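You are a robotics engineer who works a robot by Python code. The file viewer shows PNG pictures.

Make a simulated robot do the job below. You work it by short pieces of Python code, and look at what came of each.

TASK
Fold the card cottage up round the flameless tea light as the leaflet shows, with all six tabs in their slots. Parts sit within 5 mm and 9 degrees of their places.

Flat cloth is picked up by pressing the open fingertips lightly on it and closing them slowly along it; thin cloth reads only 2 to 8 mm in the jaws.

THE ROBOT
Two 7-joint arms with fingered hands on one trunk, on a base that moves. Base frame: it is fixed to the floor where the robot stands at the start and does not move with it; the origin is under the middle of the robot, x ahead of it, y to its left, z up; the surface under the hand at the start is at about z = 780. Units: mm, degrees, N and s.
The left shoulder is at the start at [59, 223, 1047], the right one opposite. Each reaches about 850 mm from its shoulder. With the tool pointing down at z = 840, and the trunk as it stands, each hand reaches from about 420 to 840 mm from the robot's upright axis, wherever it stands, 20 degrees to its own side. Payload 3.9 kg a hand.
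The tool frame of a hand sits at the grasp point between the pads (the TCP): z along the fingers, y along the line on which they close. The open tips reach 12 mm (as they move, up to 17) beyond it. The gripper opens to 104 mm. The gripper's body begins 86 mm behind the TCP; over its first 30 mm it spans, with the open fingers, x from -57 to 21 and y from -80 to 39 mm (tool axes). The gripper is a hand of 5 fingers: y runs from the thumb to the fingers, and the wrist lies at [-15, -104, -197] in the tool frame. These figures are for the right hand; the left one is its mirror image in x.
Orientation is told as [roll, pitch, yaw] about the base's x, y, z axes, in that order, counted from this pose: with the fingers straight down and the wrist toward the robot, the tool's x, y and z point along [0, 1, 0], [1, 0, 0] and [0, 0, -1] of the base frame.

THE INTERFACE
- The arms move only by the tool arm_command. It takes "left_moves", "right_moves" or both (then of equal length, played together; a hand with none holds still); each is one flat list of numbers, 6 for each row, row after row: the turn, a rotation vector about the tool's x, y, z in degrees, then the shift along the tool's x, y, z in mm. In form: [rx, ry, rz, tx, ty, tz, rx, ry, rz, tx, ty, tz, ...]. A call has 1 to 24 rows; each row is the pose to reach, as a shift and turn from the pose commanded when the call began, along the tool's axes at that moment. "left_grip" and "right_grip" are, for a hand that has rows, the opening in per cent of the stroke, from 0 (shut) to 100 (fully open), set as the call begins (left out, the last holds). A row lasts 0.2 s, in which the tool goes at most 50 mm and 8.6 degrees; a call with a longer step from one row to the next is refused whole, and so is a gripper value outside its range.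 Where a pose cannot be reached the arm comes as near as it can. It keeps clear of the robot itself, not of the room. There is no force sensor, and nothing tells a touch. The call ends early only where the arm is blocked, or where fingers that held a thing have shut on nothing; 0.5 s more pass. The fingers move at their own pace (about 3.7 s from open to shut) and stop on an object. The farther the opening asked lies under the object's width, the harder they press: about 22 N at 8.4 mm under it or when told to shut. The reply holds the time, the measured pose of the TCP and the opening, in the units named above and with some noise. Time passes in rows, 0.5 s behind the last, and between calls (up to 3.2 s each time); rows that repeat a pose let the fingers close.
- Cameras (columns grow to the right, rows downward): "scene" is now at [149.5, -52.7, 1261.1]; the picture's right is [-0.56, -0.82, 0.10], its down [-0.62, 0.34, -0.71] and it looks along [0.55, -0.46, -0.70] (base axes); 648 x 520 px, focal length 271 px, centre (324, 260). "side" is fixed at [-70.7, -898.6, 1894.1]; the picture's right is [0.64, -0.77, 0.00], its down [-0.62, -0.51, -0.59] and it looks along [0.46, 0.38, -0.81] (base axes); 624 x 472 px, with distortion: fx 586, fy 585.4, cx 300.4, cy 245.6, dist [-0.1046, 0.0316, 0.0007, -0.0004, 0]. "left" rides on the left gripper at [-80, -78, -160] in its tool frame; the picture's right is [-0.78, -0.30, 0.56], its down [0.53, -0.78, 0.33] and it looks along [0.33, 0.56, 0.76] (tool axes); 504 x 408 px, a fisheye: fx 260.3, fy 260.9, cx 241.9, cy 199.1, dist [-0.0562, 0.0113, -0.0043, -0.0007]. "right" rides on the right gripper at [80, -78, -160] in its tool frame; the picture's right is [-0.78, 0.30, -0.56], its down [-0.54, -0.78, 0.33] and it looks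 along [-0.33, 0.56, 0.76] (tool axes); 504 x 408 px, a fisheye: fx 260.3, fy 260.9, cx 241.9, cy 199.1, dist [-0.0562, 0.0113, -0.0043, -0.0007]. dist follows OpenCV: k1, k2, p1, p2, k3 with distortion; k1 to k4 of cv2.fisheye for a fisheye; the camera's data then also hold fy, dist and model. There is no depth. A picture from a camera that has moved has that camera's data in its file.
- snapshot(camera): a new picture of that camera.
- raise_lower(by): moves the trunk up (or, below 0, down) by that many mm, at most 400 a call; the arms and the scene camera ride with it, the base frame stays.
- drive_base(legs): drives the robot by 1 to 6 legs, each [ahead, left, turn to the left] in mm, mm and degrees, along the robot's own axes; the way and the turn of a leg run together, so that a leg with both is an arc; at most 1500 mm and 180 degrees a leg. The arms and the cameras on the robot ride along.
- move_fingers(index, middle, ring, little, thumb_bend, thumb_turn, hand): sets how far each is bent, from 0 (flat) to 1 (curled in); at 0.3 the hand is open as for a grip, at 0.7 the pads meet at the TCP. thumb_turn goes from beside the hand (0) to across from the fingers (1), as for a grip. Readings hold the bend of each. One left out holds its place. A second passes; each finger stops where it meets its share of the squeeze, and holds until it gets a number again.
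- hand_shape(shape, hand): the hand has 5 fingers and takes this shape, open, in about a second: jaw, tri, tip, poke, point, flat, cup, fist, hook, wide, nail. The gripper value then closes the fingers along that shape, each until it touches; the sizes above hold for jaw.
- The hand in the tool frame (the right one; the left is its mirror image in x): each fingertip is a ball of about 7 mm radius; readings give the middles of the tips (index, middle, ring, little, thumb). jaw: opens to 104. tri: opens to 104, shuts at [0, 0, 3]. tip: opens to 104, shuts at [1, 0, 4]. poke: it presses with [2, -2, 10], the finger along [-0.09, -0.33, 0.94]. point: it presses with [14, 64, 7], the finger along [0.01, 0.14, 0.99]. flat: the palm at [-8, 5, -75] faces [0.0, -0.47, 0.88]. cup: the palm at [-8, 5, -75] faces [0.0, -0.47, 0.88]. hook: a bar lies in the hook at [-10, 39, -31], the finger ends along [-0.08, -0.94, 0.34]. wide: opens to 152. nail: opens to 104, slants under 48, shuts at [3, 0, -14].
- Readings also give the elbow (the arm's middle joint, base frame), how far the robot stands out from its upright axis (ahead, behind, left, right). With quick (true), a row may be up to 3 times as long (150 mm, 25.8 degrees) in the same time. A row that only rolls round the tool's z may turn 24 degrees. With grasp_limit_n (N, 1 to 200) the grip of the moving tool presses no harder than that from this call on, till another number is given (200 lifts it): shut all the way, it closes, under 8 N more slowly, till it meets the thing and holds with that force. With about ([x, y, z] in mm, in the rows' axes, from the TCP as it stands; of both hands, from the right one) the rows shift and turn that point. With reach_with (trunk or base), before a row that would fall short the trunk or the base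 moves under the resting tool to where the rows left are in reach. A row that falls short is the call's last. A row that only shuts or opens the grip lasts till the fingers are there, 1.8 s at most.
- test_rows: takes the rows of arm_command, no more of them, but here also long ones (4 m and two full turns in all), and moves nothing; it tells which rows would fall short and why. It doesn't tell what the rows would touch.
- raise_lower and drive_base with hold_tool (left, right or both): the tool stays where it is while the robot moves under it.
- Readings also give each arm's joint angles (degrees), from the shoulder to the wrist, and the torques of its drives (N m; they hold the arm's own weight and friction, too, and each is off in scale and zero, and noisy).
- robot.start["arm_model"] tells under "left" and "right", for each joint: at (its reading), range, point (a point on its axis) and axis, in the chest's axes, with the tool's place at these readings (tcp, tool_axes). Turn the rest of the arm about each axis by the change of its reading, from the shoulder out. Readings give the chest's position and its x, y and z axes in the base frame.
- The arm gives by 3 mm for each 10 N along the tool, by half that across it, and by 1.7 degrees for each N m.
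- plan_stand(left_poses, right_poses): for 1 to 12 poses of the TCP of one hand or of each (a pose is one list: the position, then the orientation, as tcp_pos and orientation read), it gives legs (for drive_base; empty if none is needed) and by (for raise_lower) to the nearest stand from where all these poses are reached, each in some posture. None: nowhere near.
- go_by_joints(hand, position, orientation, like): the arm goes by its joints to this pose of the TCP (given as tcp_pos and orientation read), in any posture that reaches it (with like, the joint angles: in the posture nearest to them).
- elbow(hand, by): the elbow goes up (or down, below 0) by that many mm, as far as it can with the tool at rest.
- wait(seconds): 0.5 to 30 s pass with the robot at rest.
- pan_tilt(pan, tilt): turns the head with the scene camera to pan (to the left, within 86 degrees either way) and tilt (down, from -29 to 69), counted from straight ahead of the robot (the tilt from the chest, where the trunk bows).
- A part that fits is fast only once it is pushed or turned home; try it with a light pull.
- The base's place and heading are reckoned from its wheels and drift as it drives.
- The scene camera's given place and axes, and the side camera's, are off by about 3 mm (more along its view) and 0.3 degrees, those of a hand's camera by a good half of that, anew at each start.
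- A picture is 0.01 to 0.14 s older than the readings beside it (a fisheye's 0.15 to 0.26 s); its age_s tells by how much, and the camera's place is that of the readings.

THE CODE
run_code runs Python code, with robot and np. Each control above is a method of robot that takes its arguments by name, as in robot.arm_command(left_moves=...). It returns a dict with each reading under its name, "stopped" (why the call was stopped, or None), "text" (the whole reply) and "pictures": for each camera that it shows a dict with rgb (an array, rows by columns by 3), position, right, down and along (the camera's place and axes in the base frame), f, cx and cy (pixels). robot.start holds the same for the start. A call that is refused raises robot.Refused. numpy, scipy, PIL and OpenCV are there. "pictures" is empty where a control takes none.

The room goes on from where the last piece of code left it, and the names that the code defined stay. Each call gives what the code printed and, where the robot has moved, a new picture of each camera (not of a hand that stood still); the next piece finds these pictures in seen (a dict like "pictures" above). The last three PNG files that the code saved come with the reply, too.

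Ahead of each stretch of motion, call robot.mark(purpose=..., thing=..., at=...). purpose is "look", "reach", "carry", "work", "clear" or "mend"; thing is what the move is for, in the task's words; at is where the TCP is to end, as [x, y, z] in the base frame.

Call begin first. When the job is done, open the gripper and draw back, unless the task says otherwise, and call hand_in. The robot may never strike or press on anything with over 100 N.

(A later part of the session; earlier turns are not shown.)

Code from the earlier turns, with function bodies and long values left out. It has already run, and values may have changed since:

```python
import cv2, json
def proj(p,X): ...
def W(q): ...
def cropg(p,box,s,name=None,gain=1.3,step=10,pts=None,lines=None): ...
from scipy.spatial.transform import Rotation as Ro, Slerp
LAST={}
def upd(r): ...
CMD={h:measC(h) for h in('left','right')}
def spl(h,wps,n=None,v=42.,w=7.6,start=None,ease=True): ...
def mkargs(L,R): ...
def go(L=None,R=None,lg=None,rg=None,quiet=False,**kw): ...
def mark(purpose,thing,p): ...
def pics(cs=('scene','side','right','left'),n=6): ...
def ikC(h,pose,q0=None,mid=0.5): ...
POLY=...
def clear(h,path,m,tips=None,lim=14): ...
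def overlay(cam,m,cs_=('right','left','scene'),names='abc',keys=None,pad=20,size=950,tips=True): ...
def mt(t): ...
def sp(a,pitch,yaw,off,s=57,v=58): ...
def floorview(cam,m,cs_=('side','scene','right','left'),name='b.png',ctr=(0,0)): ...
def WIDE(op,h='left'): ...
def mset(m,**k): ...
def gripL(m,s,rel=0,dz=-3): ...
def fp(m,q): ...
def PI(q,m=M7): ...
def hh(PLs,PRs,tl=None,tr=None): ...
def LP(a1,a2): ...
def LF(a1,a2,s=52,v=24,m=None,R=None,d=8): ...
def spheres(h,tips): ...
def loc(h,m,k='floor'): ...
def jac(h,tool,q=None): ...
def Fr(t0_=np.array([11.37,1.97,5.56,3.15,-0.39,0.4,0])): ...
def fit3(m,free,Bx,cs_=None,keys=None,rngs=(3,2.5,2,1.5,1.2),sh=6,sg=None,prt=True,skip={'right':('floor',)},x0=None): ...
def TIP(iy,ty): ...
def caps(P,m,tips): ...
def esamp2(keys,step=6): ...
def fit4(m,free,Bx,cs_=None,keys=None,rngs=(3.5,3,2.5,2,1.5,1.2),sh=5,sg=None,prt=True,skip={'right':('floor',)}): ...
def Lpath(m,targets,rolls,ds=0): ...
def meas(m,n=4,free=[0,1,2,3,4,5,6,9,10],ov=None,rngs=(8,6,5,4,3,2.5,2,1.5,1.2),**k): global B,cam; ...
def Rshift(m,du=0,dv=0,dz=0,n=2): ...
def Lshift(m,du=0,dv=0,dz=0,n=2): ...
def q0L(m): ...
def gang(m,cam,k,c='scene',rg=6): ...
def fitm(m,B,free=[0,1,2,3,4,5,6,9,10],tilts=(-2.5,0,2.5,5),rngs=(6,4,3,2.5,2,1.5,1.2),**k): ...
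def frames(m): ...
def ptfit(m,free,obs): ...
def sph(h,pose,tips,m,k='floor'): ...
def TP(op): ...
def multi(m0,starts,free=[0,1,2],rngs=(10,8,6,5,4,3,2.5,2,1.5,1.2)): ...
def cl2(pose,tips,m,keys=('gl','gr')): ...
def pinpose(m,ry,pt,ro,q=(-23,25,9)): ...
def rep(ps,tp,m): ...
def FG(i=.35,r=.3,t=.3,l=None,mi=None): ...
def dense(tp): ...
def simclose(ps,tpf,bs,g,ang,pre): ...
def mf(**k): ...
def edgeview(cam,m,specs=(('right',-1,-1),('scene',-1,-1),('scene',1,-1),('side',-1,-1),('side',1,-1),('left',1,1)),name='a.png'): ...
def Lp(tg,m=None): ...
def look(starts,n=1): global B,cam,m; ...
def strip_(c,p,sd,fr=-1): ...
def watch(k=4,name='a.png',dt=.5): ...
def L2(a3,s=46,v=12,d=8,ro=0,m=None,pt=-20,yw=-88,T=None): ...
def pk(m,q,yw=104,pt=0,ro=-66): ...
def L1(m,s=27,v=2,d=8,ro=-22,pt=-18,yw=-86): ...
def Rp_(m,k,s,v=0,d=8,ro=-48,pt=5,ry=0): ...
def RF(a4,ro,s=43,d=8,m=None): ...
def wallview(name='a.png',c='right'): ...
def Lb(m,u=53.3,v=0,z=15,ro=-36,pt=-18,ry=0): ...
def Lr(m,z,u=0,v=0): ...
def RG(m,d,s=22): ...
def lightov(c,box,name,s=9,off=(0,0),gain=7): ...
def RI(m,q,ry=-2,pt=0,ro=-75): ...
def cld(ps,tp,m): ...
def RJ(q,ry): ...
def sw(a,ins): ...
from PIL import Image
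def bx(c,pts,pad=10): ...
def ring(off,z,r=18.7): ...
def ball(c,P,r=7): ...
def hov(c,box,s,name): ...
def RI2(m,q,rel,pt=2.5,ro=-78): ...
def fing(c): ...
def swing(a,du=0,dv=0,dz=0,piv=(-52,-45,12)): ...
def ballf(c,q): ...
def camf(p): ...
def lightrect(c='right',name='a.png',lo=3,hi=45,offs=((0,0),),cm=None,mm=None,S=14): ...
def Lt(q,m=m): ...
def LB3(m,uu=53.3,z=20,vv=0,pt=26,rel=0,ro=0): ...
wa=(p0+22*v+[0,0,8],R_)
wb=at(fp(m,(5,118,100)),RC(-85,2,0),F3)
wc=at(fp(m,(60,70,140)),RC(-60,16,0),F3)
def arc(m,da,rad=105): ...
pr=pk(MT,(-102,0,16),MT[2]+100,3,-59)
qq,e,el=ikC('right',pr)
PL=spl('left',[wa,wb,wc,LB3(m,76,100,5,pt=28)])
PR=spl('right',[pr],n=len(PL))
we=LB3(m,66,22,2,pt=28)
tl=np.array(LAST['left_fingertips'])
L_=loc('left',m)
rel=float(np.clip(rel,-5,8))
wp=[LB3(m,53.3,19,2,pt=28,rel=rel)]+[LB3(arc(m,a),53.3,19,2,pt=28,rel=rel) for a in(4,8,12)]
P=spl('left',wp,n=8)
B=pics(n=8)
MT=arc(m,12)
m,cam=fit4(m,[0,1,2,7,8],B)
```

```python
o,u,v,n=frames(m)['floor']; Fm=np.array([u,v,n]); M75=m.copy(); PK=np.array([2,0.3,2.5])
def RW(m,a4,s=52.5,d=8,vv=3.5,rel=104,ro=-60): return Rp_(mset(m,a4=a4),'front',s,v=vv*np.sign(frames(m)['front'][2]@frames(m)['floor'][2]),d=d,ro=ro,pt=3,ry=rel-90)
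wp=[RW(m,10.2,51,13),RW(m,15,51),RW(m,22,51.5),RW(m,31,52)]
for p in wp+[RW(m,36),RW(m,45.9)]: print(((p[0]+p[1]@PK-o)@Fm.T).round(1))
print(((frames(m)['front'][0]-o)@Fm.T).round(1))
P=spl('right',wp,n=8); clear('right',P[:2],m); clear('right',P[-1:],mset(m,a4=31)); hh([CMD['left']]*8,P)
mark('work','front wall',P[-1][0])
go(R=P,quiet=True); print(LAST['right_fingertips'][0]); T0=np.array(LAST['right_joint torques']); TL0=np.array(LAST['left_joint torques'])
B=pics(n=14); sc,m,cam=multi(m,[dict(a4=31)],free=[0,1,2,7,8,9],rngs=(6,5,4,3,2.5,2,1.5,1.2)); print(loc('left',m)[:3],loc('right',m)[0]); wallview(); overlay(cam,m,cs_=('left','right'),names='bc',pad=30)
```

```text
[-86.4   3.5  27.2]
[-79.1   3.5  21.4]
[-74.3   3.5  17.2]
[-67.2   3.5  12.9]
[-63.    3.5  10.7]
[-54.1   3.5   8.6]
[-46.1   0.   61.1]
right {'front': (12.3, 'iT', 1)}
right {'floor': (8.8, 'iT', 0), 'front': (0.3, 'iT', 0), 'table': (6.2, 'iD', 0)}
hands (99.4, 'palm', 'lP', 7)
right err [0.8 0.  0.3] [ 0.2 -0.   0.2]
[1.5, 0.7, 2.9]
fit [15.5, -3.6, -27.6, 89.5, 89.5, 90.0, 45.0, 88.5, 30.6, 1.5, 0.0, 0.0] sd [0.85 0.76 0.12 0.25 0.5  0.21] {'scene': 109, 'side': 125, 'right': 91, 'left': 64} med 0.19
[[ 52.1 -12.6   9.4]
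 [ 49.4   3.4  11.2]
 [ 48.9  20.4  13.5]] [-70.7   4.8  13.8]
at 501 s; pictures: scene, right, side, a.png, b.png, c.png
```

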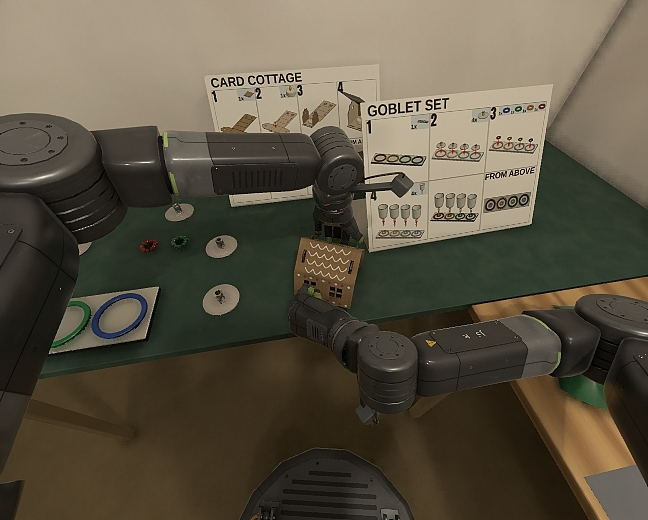

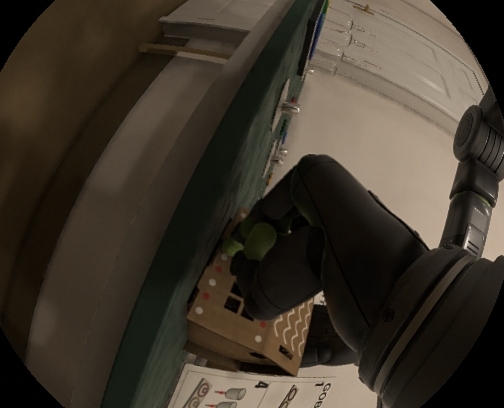

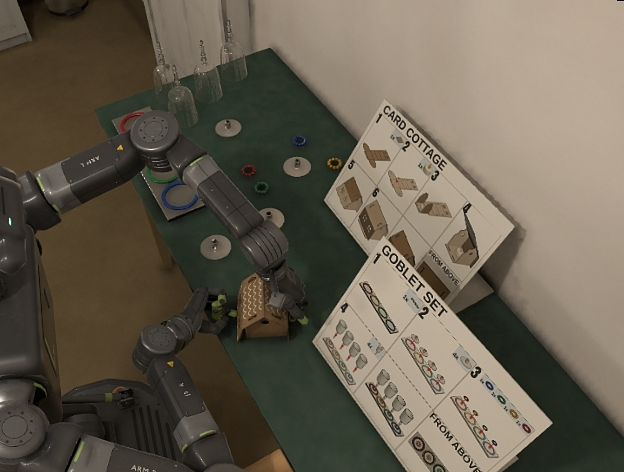

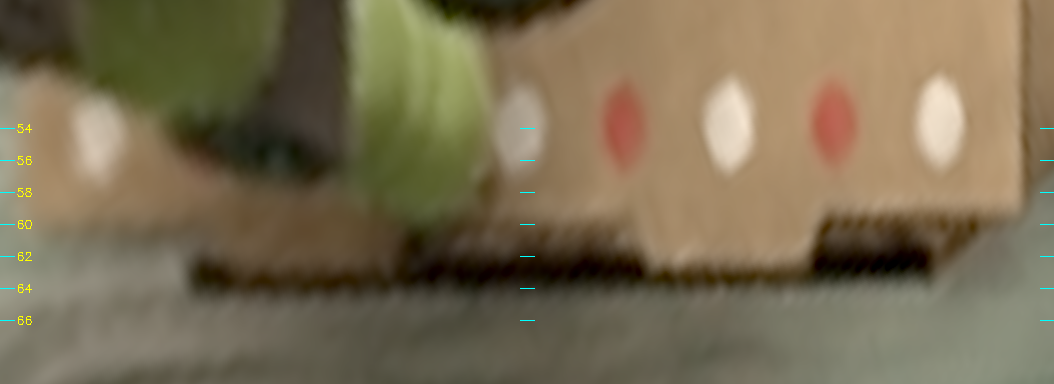

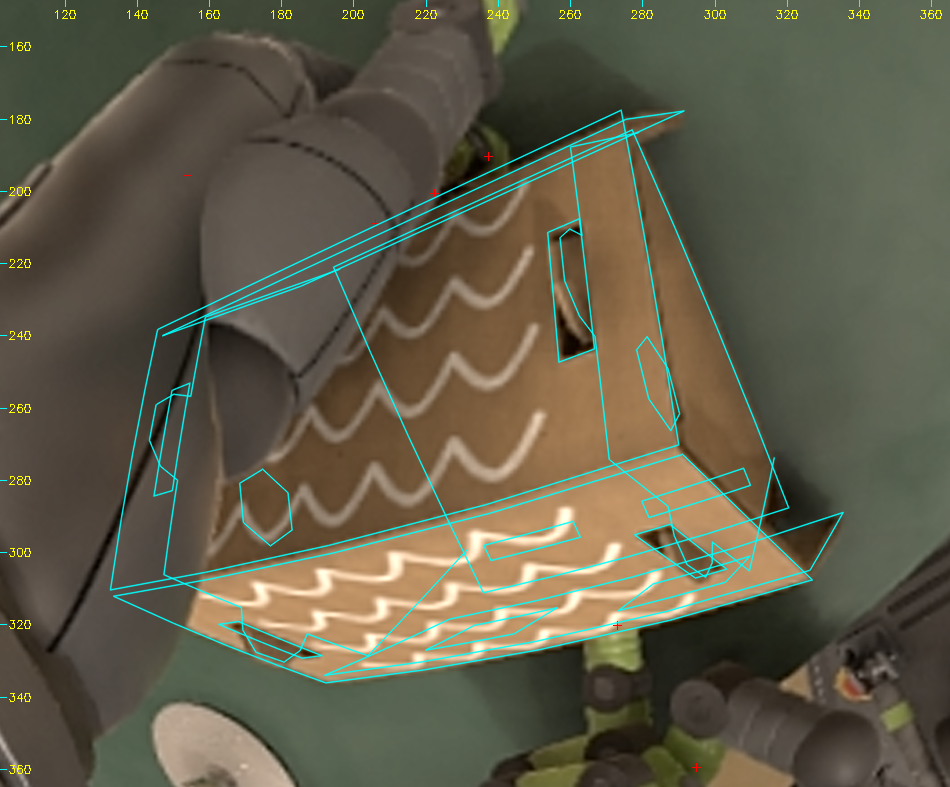

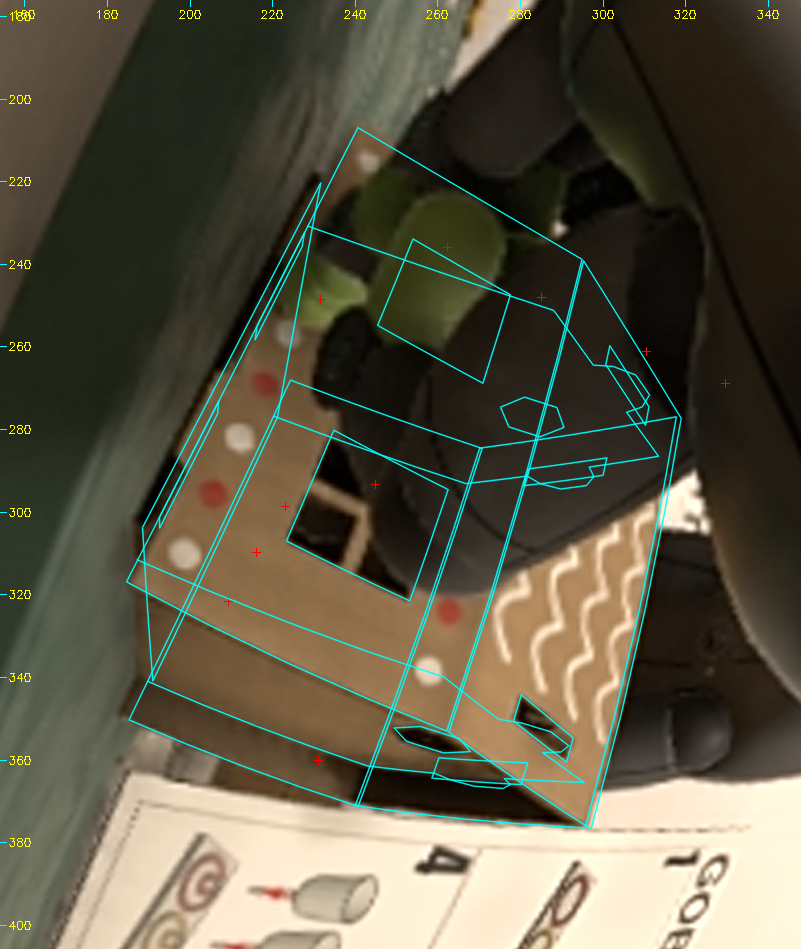

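```python
m,cam=fit4(mset(M75,a4=30.5),[0,1,2,7,8],B,rngs=(5,4,3,2.5,2,1.5,1.2)); M76=m.copy(); print(loc('left',m)[:3],loc('right',m)[0])
P=Rshift(m,9,0,-0.5,4); mark('work','front wall',P[-1][0])
go(R=P,quiet=True); print(LAST['right_fingertips'][0],LAST['left_fingertips'][:3],Fr(T0))
B=pics(n=14); sc,m,cam=multi(m,[dict(a4=33,x=m[0]+2,y=m[1]-1),dict(a4=39)],free=[0,1,2,7,8],rngs=(6,5,4,3,2.5,2,1.5,1.2)); print(loc('left',m)[:3],loc('right',m)[0]); wallview(); overlay(cam,m,cs_=('left','right'),names='bc',pad=30)
```

```text
fit [13.0, -1.9, -27.6, 89.5, 89.5, 90.0, 45.0, 89.0, 31.3, 0.0, 0.0, 0.0] sd [0.74 0.74 0.12 0.25 0.49] {'scene': 104, 'side': 123, 'right': 95, 'left': 61} med 0.19
[[ 54.8 -12.9  12.3]
 [ 52.    3.1  14. ]
 [ 51.5  20.   16.3]] [-68.1   4.6  13.4]
right err [-1.4  2.2 -0.7] [0.2 0.1 0.4]
[2.0, -0.2, 3.3] [[-6.5, 58.1, 2.4], [11.5, 56.3, 2.5], [26.5, 57.4, -0.5]] [-3.2  2.  -0.2]
fit [16.1, -3.6, -27.8, 89.5, 89.5, 90.0, 45.0, 89.0, 35.0, 0.0, 0.0, 0.0] sd [0.74 0.74 0.13 0.25 0.58] {'scene': 102, 'side': 87, 'right': 91, 'left': 62} med 0.19
fit [16.2, -3.6, -27.8, 89.5, 89.5, 90.0, 45.0, 89.0, 34.7, 0.0, 0.0, 0.0] sd [0.74 0.74 0.13 0.25 0.54] {'scene': 101, 'side': 85, 'right': 91, 'left': 63} med 0.19
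[[ 55.9 -12.3  12.6]
 [ 51.3   5.2  13.5]
 [ 51.2  20.4  15.7]] [-65.2   4.6  11.3]
at 502 s; pictures: scene, right, side, a.png, b.png, c.png
```

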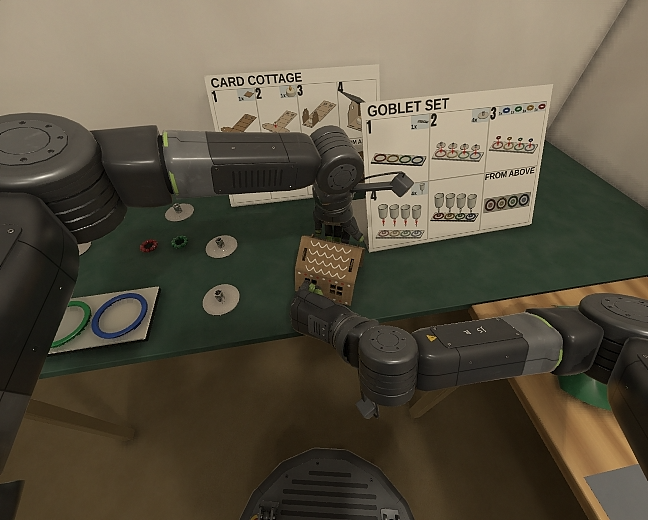

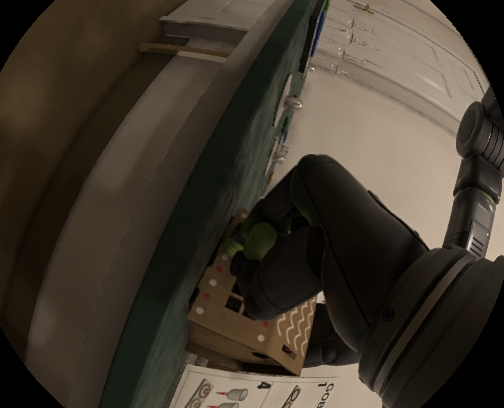

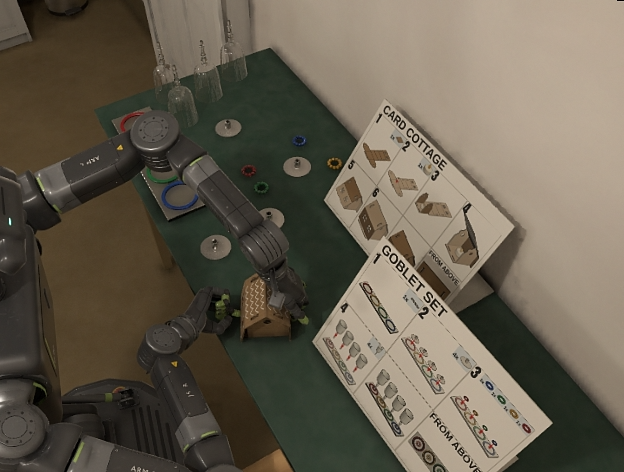

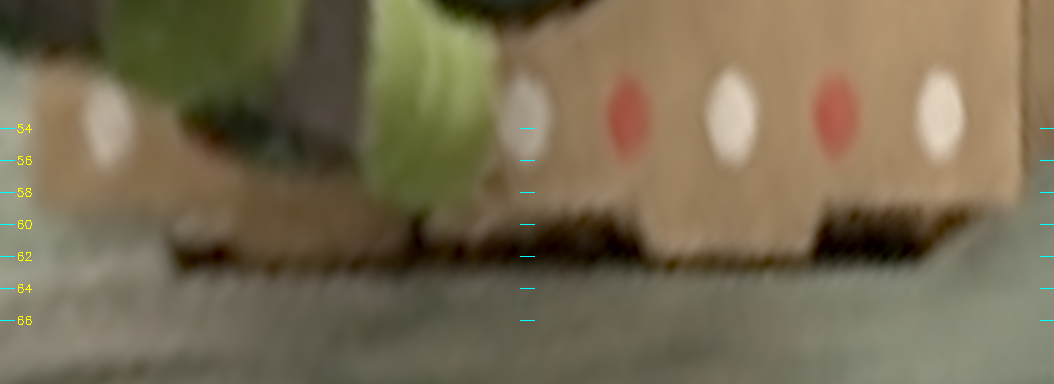

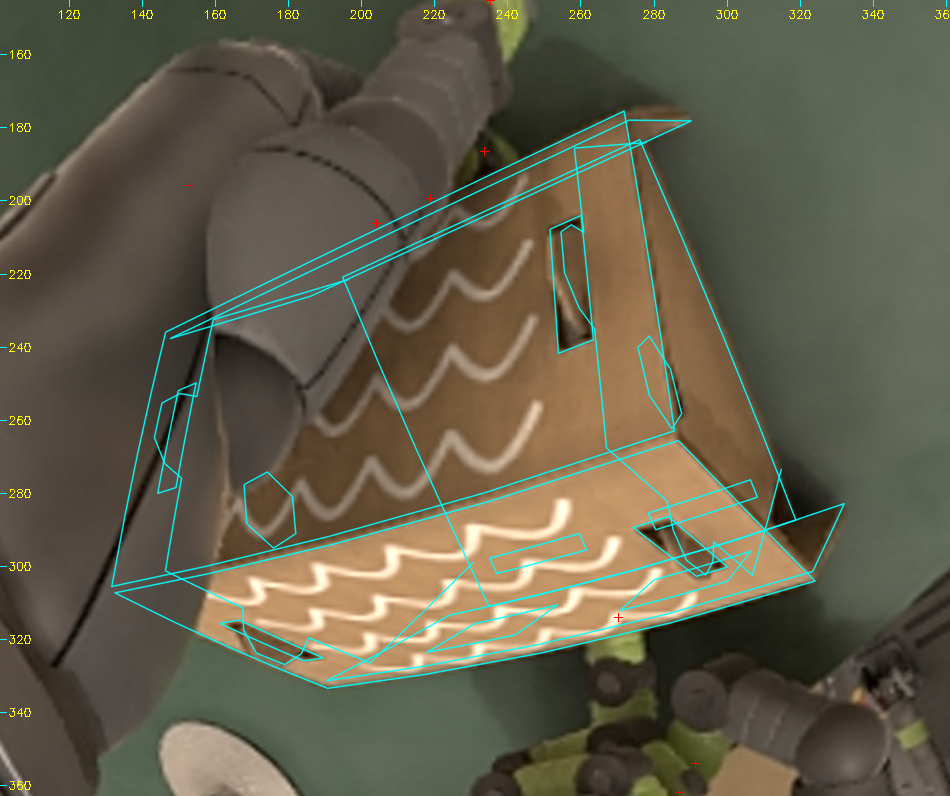

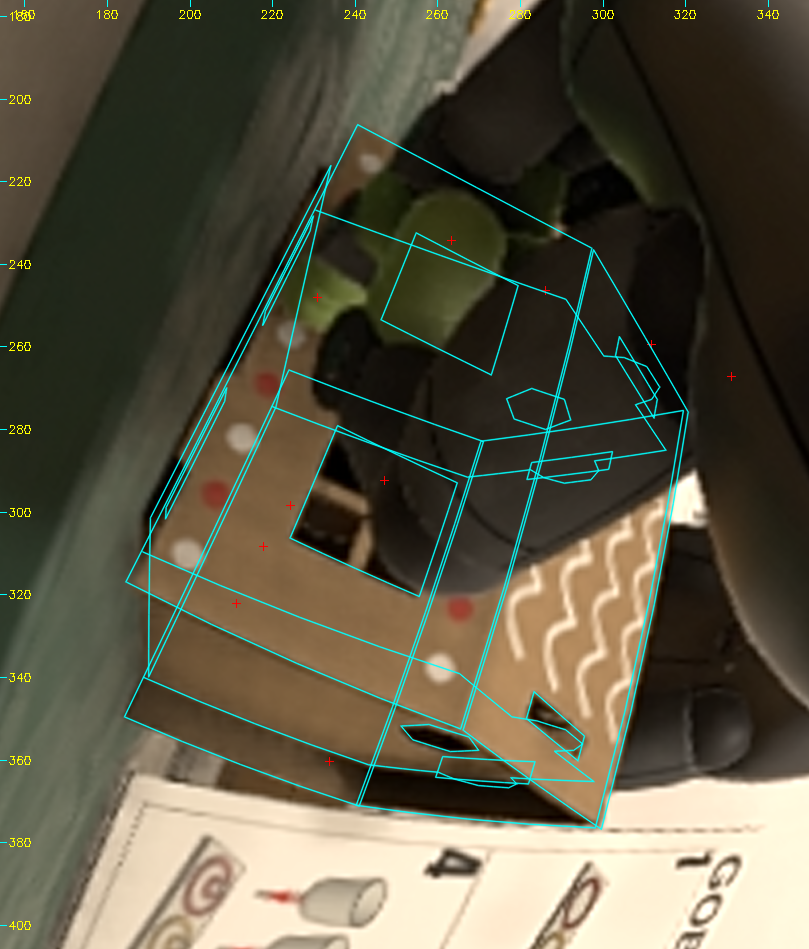

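```python
M77=m.copy()
P=Rshift(m,8,0,1.5,4); mark('work','front wall',P[-1][0])
go(R=P,quiet=True); print(LAST['right_fingertips'][0],LAST['left_fingertips'][:3],Fr(T0))
B=pics(n=14); sc,m,cam=multi(m,[dict(a4=35,x=m[0]+3,y=m[1]-1.5),dict(a4=44)],free=[0,1,2,7,8],rngs=(6,5,4,3,2.5,2,1.5,1.2)); print(loc('left',m)[:3],loc('right',m)[0]); wallview(); overlay(cam,m,cs_=('left','right'),names='bc',pad=30)
```

```text
right err [-5.1  5.1 -1.4] [0.4 0.4 0.5]
[1.7, 0.9, 3.1] [[-6.3, 58.5, 3.0], [9.2, 57.1, 4.2], [26.4, 58.3, -1.1]] [-8.5  2.2 -1.2]
fit [20.3, -5.4, -28.8, 89.5, 89.5, 90.0, 45.0, 89.8, 35.6, 0.0, 0.0, 0.0] sd [0.73 0.75 0.13 0.27 0.68] {'scene': 100, 'side': 93, 'right': 101, 'left': 65} med 0.21
fit [20.4, -5.5, -28.8, 89.5, 89.5, 90.0, 45.0, 89.9, 35.3, 0.0, 0.0, 0.0] sd [0.73 0.75 0.13 0.27 0.67] {'scene': 101, 'side': 93, 'right': 100, 'left': 65} med 0.22
[[ 53.9 -11.7  15.7]
 [ 49.4   3.2  15.2]
 [ 49.8  20.8  19.4]] [-67.    4.9  12.4]
at 504 s; pictures: scene, right, side, a.png, b.png, c.png
```

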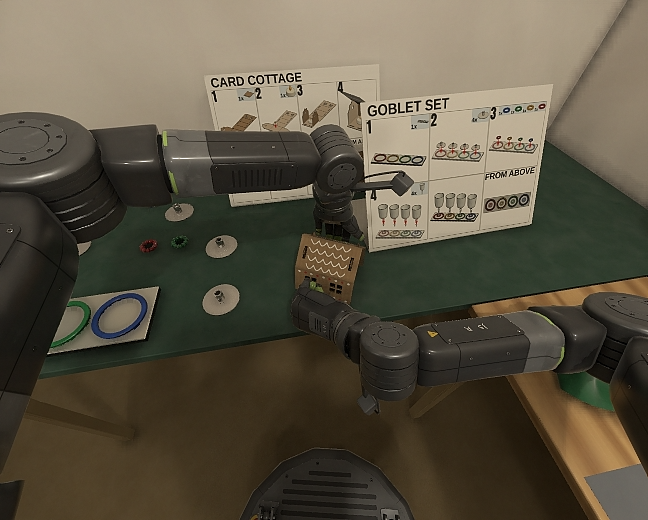

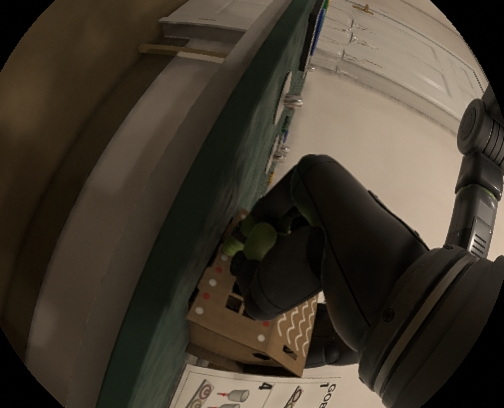

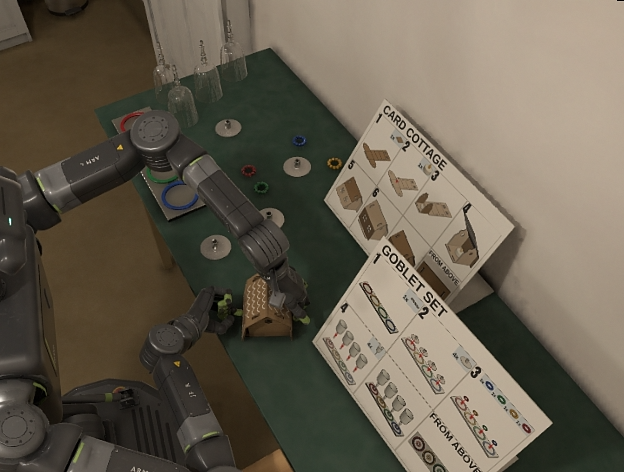

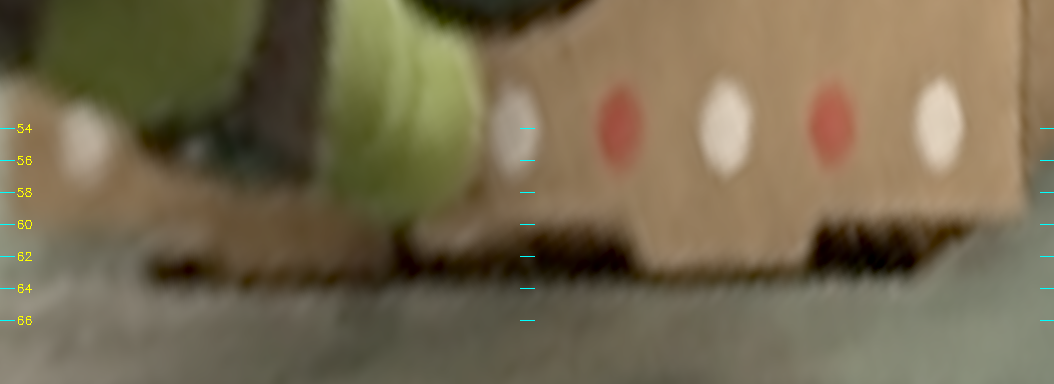

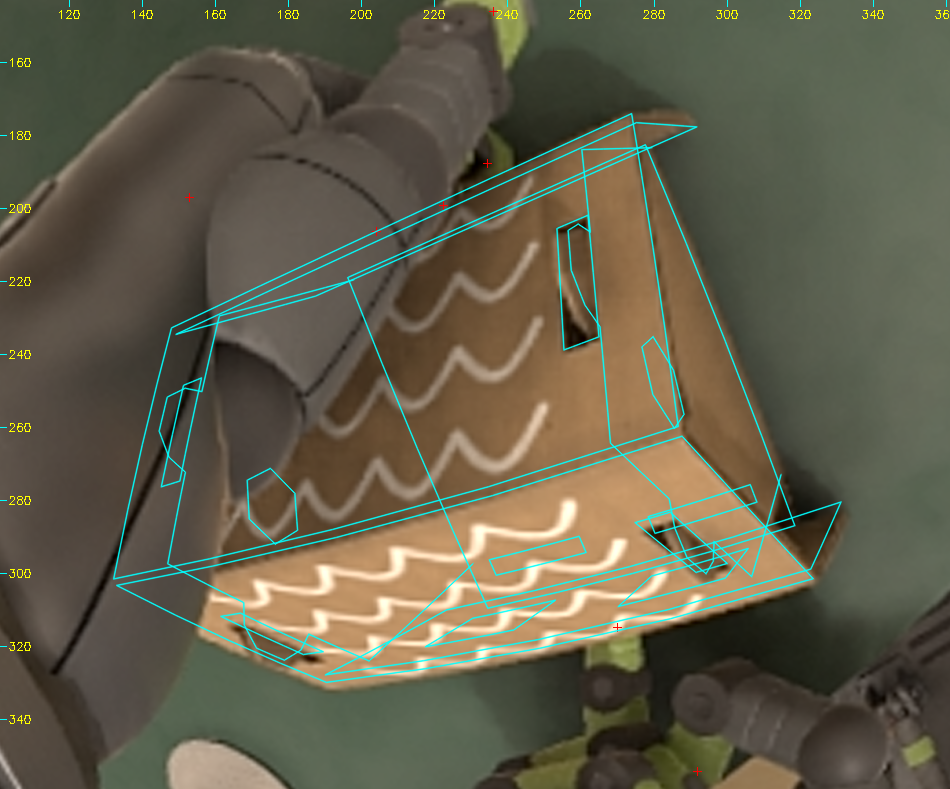

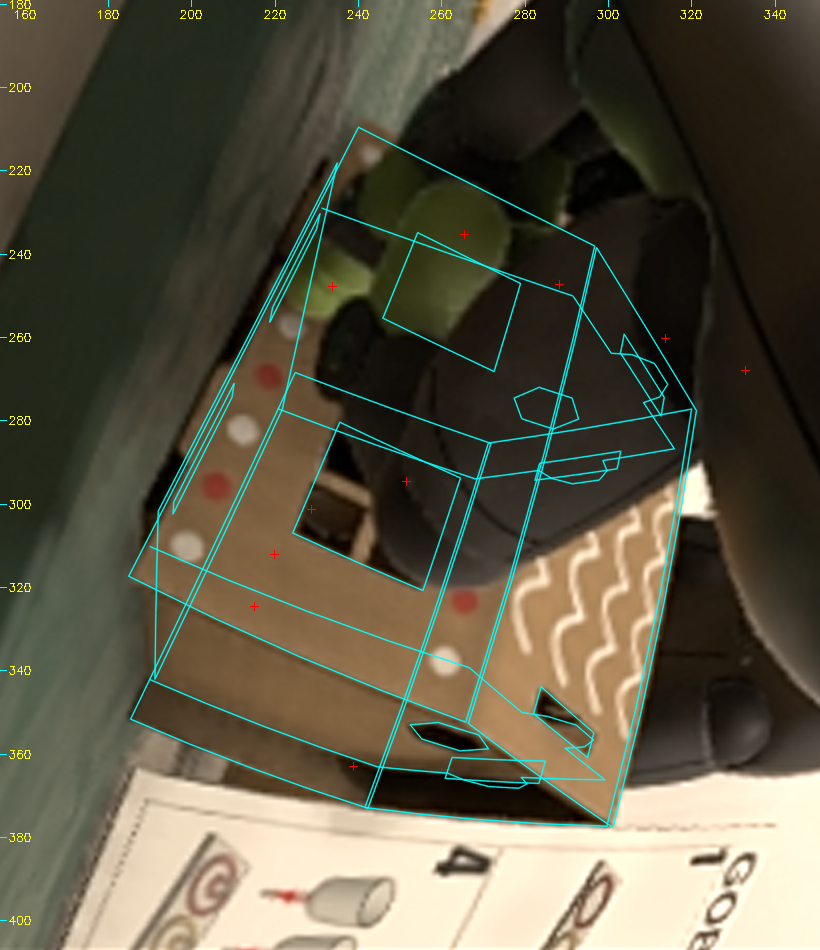

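```python
B=pics(n=30)
sc,m,cam=multi(m,[dict(a4=33,x=m[0]+dx*.88,y=m[1]-dx*.48,tilt=tl_,a3=89.3) for dx in(-3,-1.5,0) for tl_ in(-1,0,1.2)],free=[0,1,2,7,8,9],rngs=(3,2.5,2,1.5,1.2)); print(sc,m.round(1)); print(loc('left',m)[:3],loc('right',m)[0])
def edgeview(name='a.png',c='right',uu=-58,lo=0,hi=110,g=.55):
    o,u,v,n=frames(m)['floor']; Z,V_=np.meshgrid(np.arange(14,-10,-1/18),np.arange(10,-75,-1/13),indexing='ij')
    q=proj(cam[c],W(o+uu*u+V_[...,None]*v+Z[...,None]*n)).astype(np.float32)
    im=(255*np.clip((cv2.remap(cam[c]['rgbf'].astype(np.float32),q[...,0],q[...,1],cv2.INTER_CUBIC)-lo)/(hi-lo),0,1)**g).astype(np.uint8)
    for z in range(-5,8,2): y=int((14-z)*18); cv2.line(im,(0,y),(14,y),(0,255,255)); cv2.putText(im,str(z),(16,y+4),0,.4,(255,255,0)); cv2.line(im,(420,y),(426,y),(0,255,255))
    Image.fromarray(im).save(name)
edgeview(); overlay(cam,m,cs_=('side','right'),names='bc',pad=20)
```

```text
fit [21.4, -6.3, -28.8, 89.5, 89.5, 90.0, 45.0, 89.7, 34.1, 0.8, 0.0, 0.0] sd [0.84 0.78 0.13 0.27 0.66 0.23] {'scene': 105, 'side': 89, 'right': 97, 'left': 59} med 0.18
fit [21.4, -6.0, -28.6, 89.5, 89.5, 90.0, 45.0, 89.4, 34.3, 0.8, 0.0, 0.0] sd [0.84 0.77 0.13 0.26 0.55 0.22] {'scene': 104, 'side': 90, 'right': 97, 'left': 62} med 0.19
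fit [21.4, -6.0, -28.6, 89.5, 89.5, 90.0, 45.0, 89.2, 34.6, 0.8, 0.0, 0.0] sd [0.84 0.77 0.13 0.27 0.55 0.22] {'scene': 105, 'side': 91, 'right': 97, 'left': 61} med 0.19
fit [21.4, -6.0, -28.6, 89.5, 89.5, 90.0, 45.0, 89.4, 34.3, 0.7, 0.0, 0.0] sd [0.84 0.77 0.13 0.26 0.55 0.22] {'scene': 104, 'side': 90, 'right': 98, 'left': 61} med 0.19
fit [21.4, -6.0, -28.6, 89.5, 89.5, 90.0, 45.0, 89.3, 34.4, 0.8, 0.0, 0.0] sd [0.84 0.77 0.13 0.26 0.55 0.22] {'scene': 104, 'side': 90, 'right': 98, 'left': 62} med 0.18
fit [21.4, -6.0, -28.6, 89.5, 89.5, 90.0, 45.0, 89.3, 34.4, 0.8, 0.0, 0.0] sd [0.84 0.77 0.13 0.26 0.55 0.22] {'scene': 104, 'side': 90, 'right': 98, 'left': 62} med 0.19
fit [21.4, -6.0, -28.6, 89.5, 89.5, 90.0, 45.0, 89.2, 34.6, 0.8, 0.0, 0.0] sd [0.84 0.77 0.13 0.27 0.55 0.22] {'scene': 104, 'side': 90, 'right': 97, 'left': 61} med 0.19
fit [21.4, -6.0, -28.6, 89.5, 89.5, 90.0, 45.0, 89.3, 34.4, 0.8, 0.0, 0.0] sd [0.84 0.77 0.13 0.26 0.55 0.22] {'scene': 104, 'side': 90, 'right': 98, 'left': 62} med 0.19
fit [23.1, -7.6, -28.9, 89.5, 89.5, 90.0, 45.0, 89.3, 33.5, 2.0, 0.0, 0.0] sd [0.85 0.79 0.13 0.27 0.65 0.23] {'scene': 105, 'side': 88, 'right': 94, 'left': 63} med 0.18
300.21436604704456 [ 21.4  -6.  -28.6  89.5  89.5  90.   45.   89.3  34.4   0.8   0.    0. ]
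[[ 53.  -12.   14.2]
 [ 48.5   3.   13.8]
 [ 49.   20.5  18. ]] [-67.9   5.   12.6]
at 504 s; pictures: a.png, b.png, c.png
```

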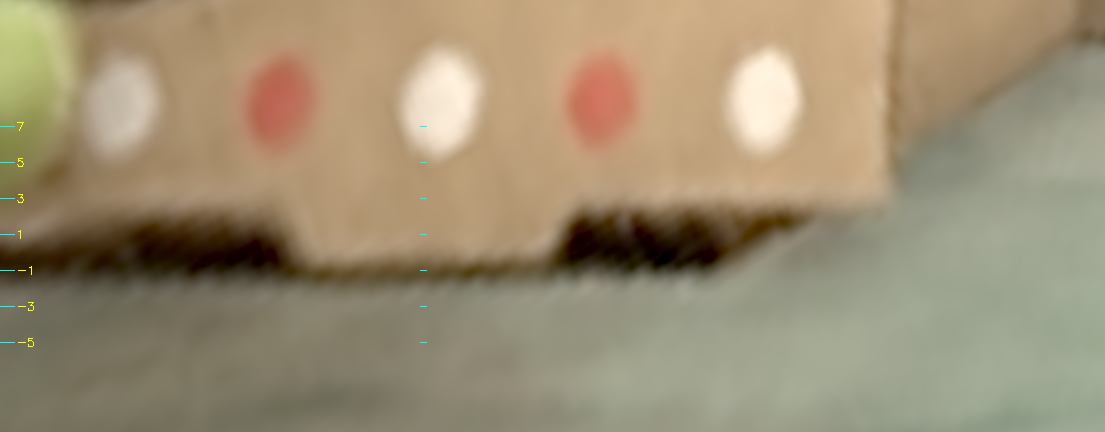

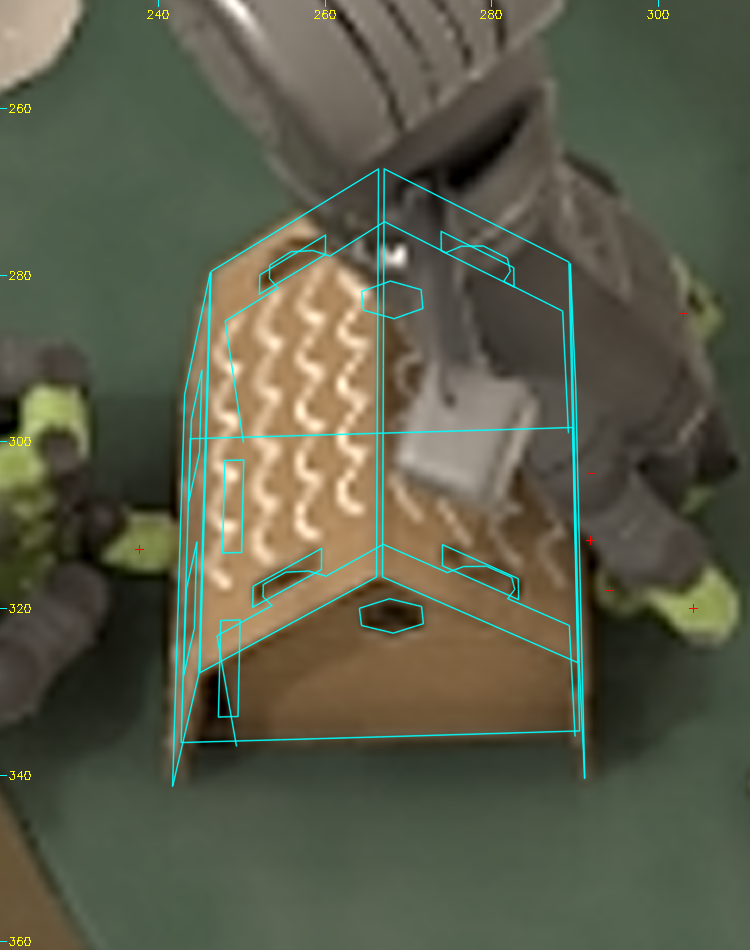

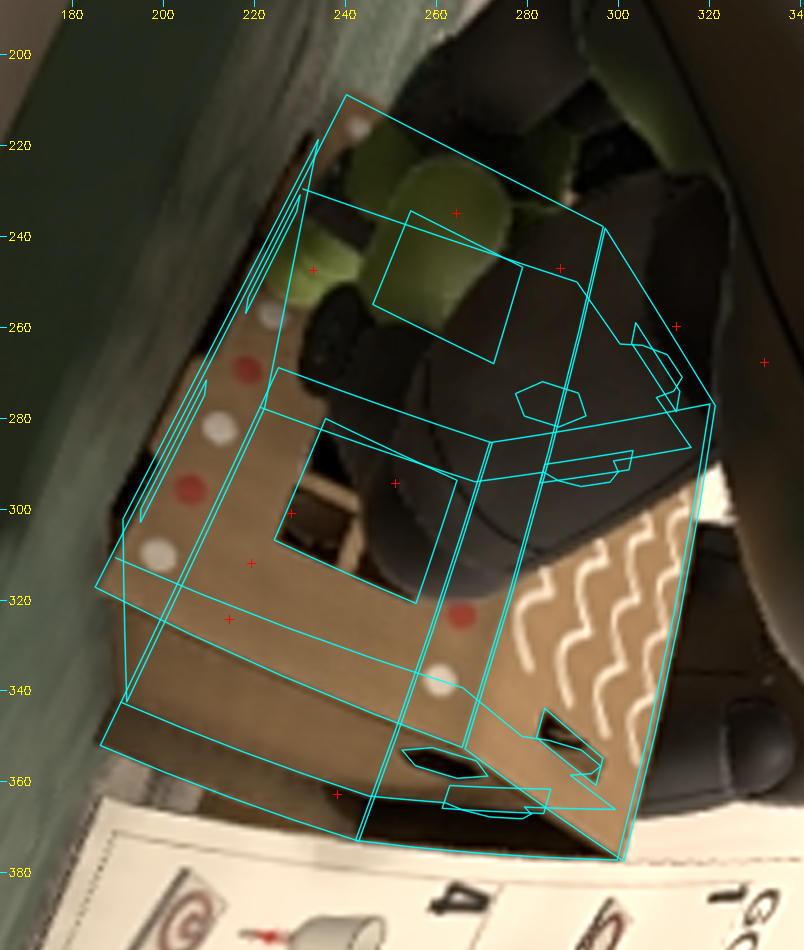

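```python
a=cropg(cam['left'],(240,192,285,250),12,gain=2.2,step=10); b=cropg(cam['left'],(265,265,310,323),12,gain=1.8,step=10)
Image.fromarray(np.hstack([a,b])).save('a.png')
cropg(cam['right'],(262,335,312,385),18,name='b.png',gain=2,step=10)
import glob,os
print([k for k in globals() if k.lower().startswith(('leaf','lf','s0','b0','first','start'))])
print(sorted(glob.glob('*.png'))+sorted(glob.glob('/tmp/*.png')))
print(POLY['gr'],POLY['r2'])
```

```text
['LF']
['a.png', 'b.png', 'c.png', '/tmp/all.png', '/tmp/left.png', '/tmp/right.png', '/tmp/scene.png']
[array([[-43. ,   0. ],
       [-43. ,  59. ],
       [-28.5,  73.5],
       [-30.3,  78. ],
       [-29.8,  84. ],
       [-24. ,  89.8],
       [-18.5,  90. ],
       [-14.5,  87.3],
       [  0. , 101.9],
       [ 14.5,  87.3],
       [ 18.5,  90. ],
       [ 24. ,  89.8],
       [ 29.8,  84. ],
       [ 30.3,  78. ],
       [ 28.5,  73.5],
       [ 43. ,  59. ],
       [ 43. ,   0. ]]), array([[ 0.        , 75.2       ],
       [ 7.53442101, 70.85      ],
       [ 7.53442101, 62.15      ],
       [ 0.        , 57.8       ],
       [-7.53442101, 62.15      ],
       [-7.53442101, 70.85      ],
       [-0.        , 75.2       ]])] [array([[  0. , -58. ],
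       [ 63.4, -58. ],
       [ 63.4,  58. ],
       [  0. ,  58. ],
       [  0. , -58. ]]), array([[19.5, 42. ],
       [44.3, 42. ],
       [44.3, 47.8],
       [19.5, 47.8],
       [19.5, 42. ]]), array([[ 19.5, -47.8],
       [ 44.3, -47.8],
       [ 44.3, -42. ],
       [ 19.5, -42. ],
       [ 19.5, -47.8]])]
at 504 s; pictures: a.png, b.png
```

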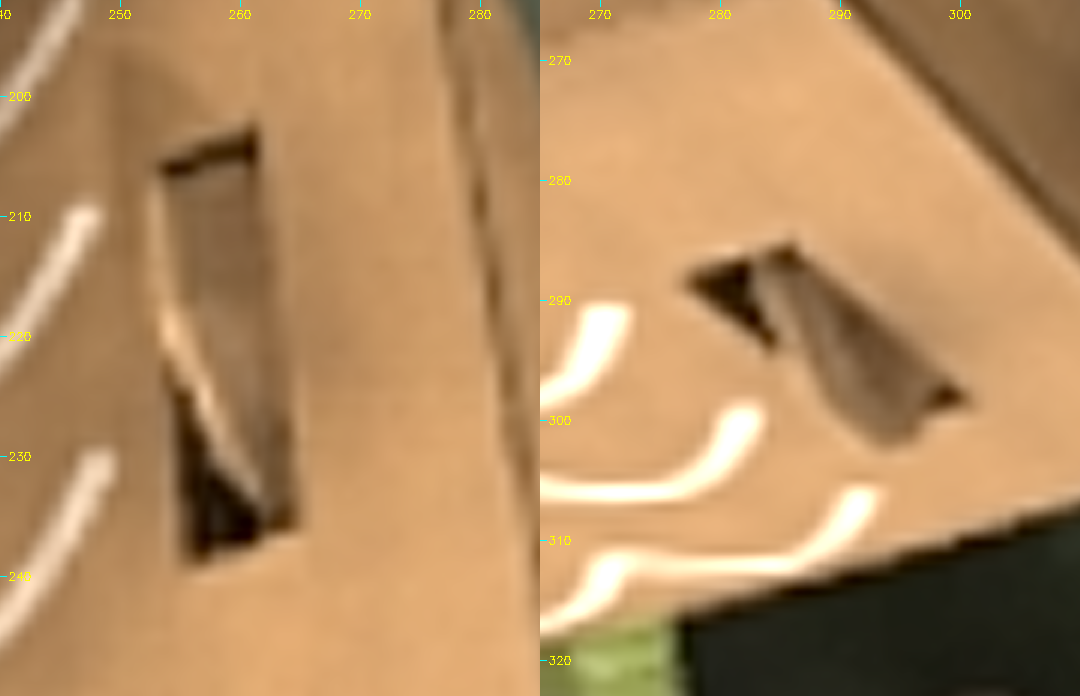

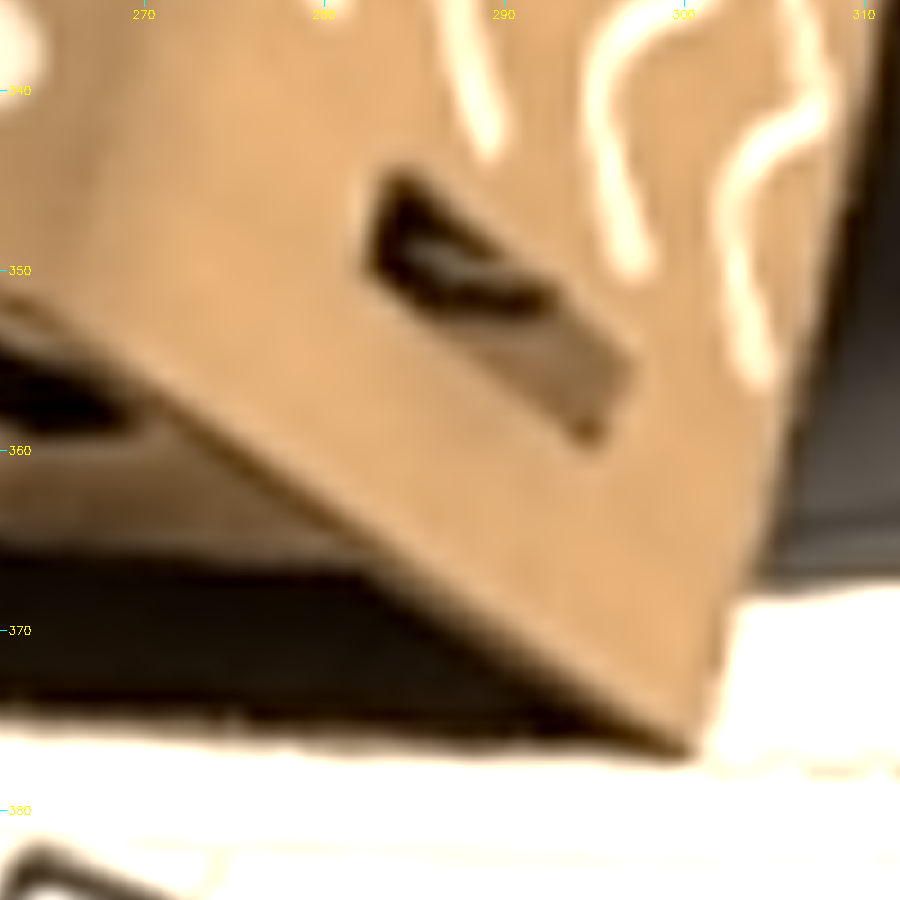

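```python
M78=m.copy()
P=Rshift(m,9,0,0.5,5); mark('work','front wall',P[-1][0])
go(R=P,quiet=True); print(LAST['right_fingertips'][0],LAST['left_fingertips'][:3],Fr(T0))
B=pics(n=14); sc,m,cam=multi(m,[dict(a4=a_,x=m[0]+d*.88,y=m[1]-d*.48,tilt=0.5) for a_,d in((35,2),(35,4),(44,-2),(44,0))],free=[0,1,2,7,8,9],rngs=(5,4,3,2.5,2,1.5,1.2)); print(m.round(1),loc('left',m)[:3],loc('right',m)[0]); edgeview(); overlay(cam,m,cs_=('left','right'),names='bc',pad=30)
```

```text
right err [-4.8  5.9 -1.5] [0.5 0.4 0.8]
[2.3, 0.0, 3.2] [[-6.1, 59.9, 1.4], [8.8, 61.9, 2.8], [25.6, 62.7, -2.5]] [-9.9  4.7 -1.9]
fit [24.2, -8.6, -28.6, 89.5, 89.5, 90.0, 45.0, 88.8, 34.5, 0.3, 0.0, 0.0] sd [0.84 0.77 0.13 0.27 0.6  0.22] {'scene': 96, 'side': 83, 'right': 91, 'left': 60} med 0.18
fit [26.1, -8.9, -28.7, 89.5, 89.5, 90.0, 45.0, 88.6, 34.4, 0.1, 0.0, 0.0] sd [0.85 0.78 0.13 0.28 0.67 0.22] {'scene': 97, 'side': 76, 'right': 95, 'left': 58} med 0.18
fit [21.9, -7.0, -28.8, 89.5, 89.5, 90.0, 45.0, 90.4, 35.1, -1.5, 0.0, 0.0] sd [0.84 0.78 0.13 0.29 0.66 0.23] {'scene': 90, 'side': 89, 'right': 91, 'left': 61} med 0.2
fit [26.2, -8.9, -28.7, 89.5, 89.5, 90.0, 45.0, 88.6, 34.5, 0.2, 0.0, 0.0] sd [0.85 0.78 0.13 0.28 0.66 0.22] {'scene': 97, 'side': 76, 'right': 95, 'left': 59} med 0.17
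[ 26.2  -8.9 -28.7  89.5  89.5  90.   45.   88.6  34.5   0.2   0.    0. ] [[ 50.9 -11.4  15.2]
 [ 49.5   3.5  13.1]
 [ 49.6  20.6  17.5]] [-64.7   5.1  12.3]
at 505 s; pictures: scene, right, side, a.png, b.png, c.png
```

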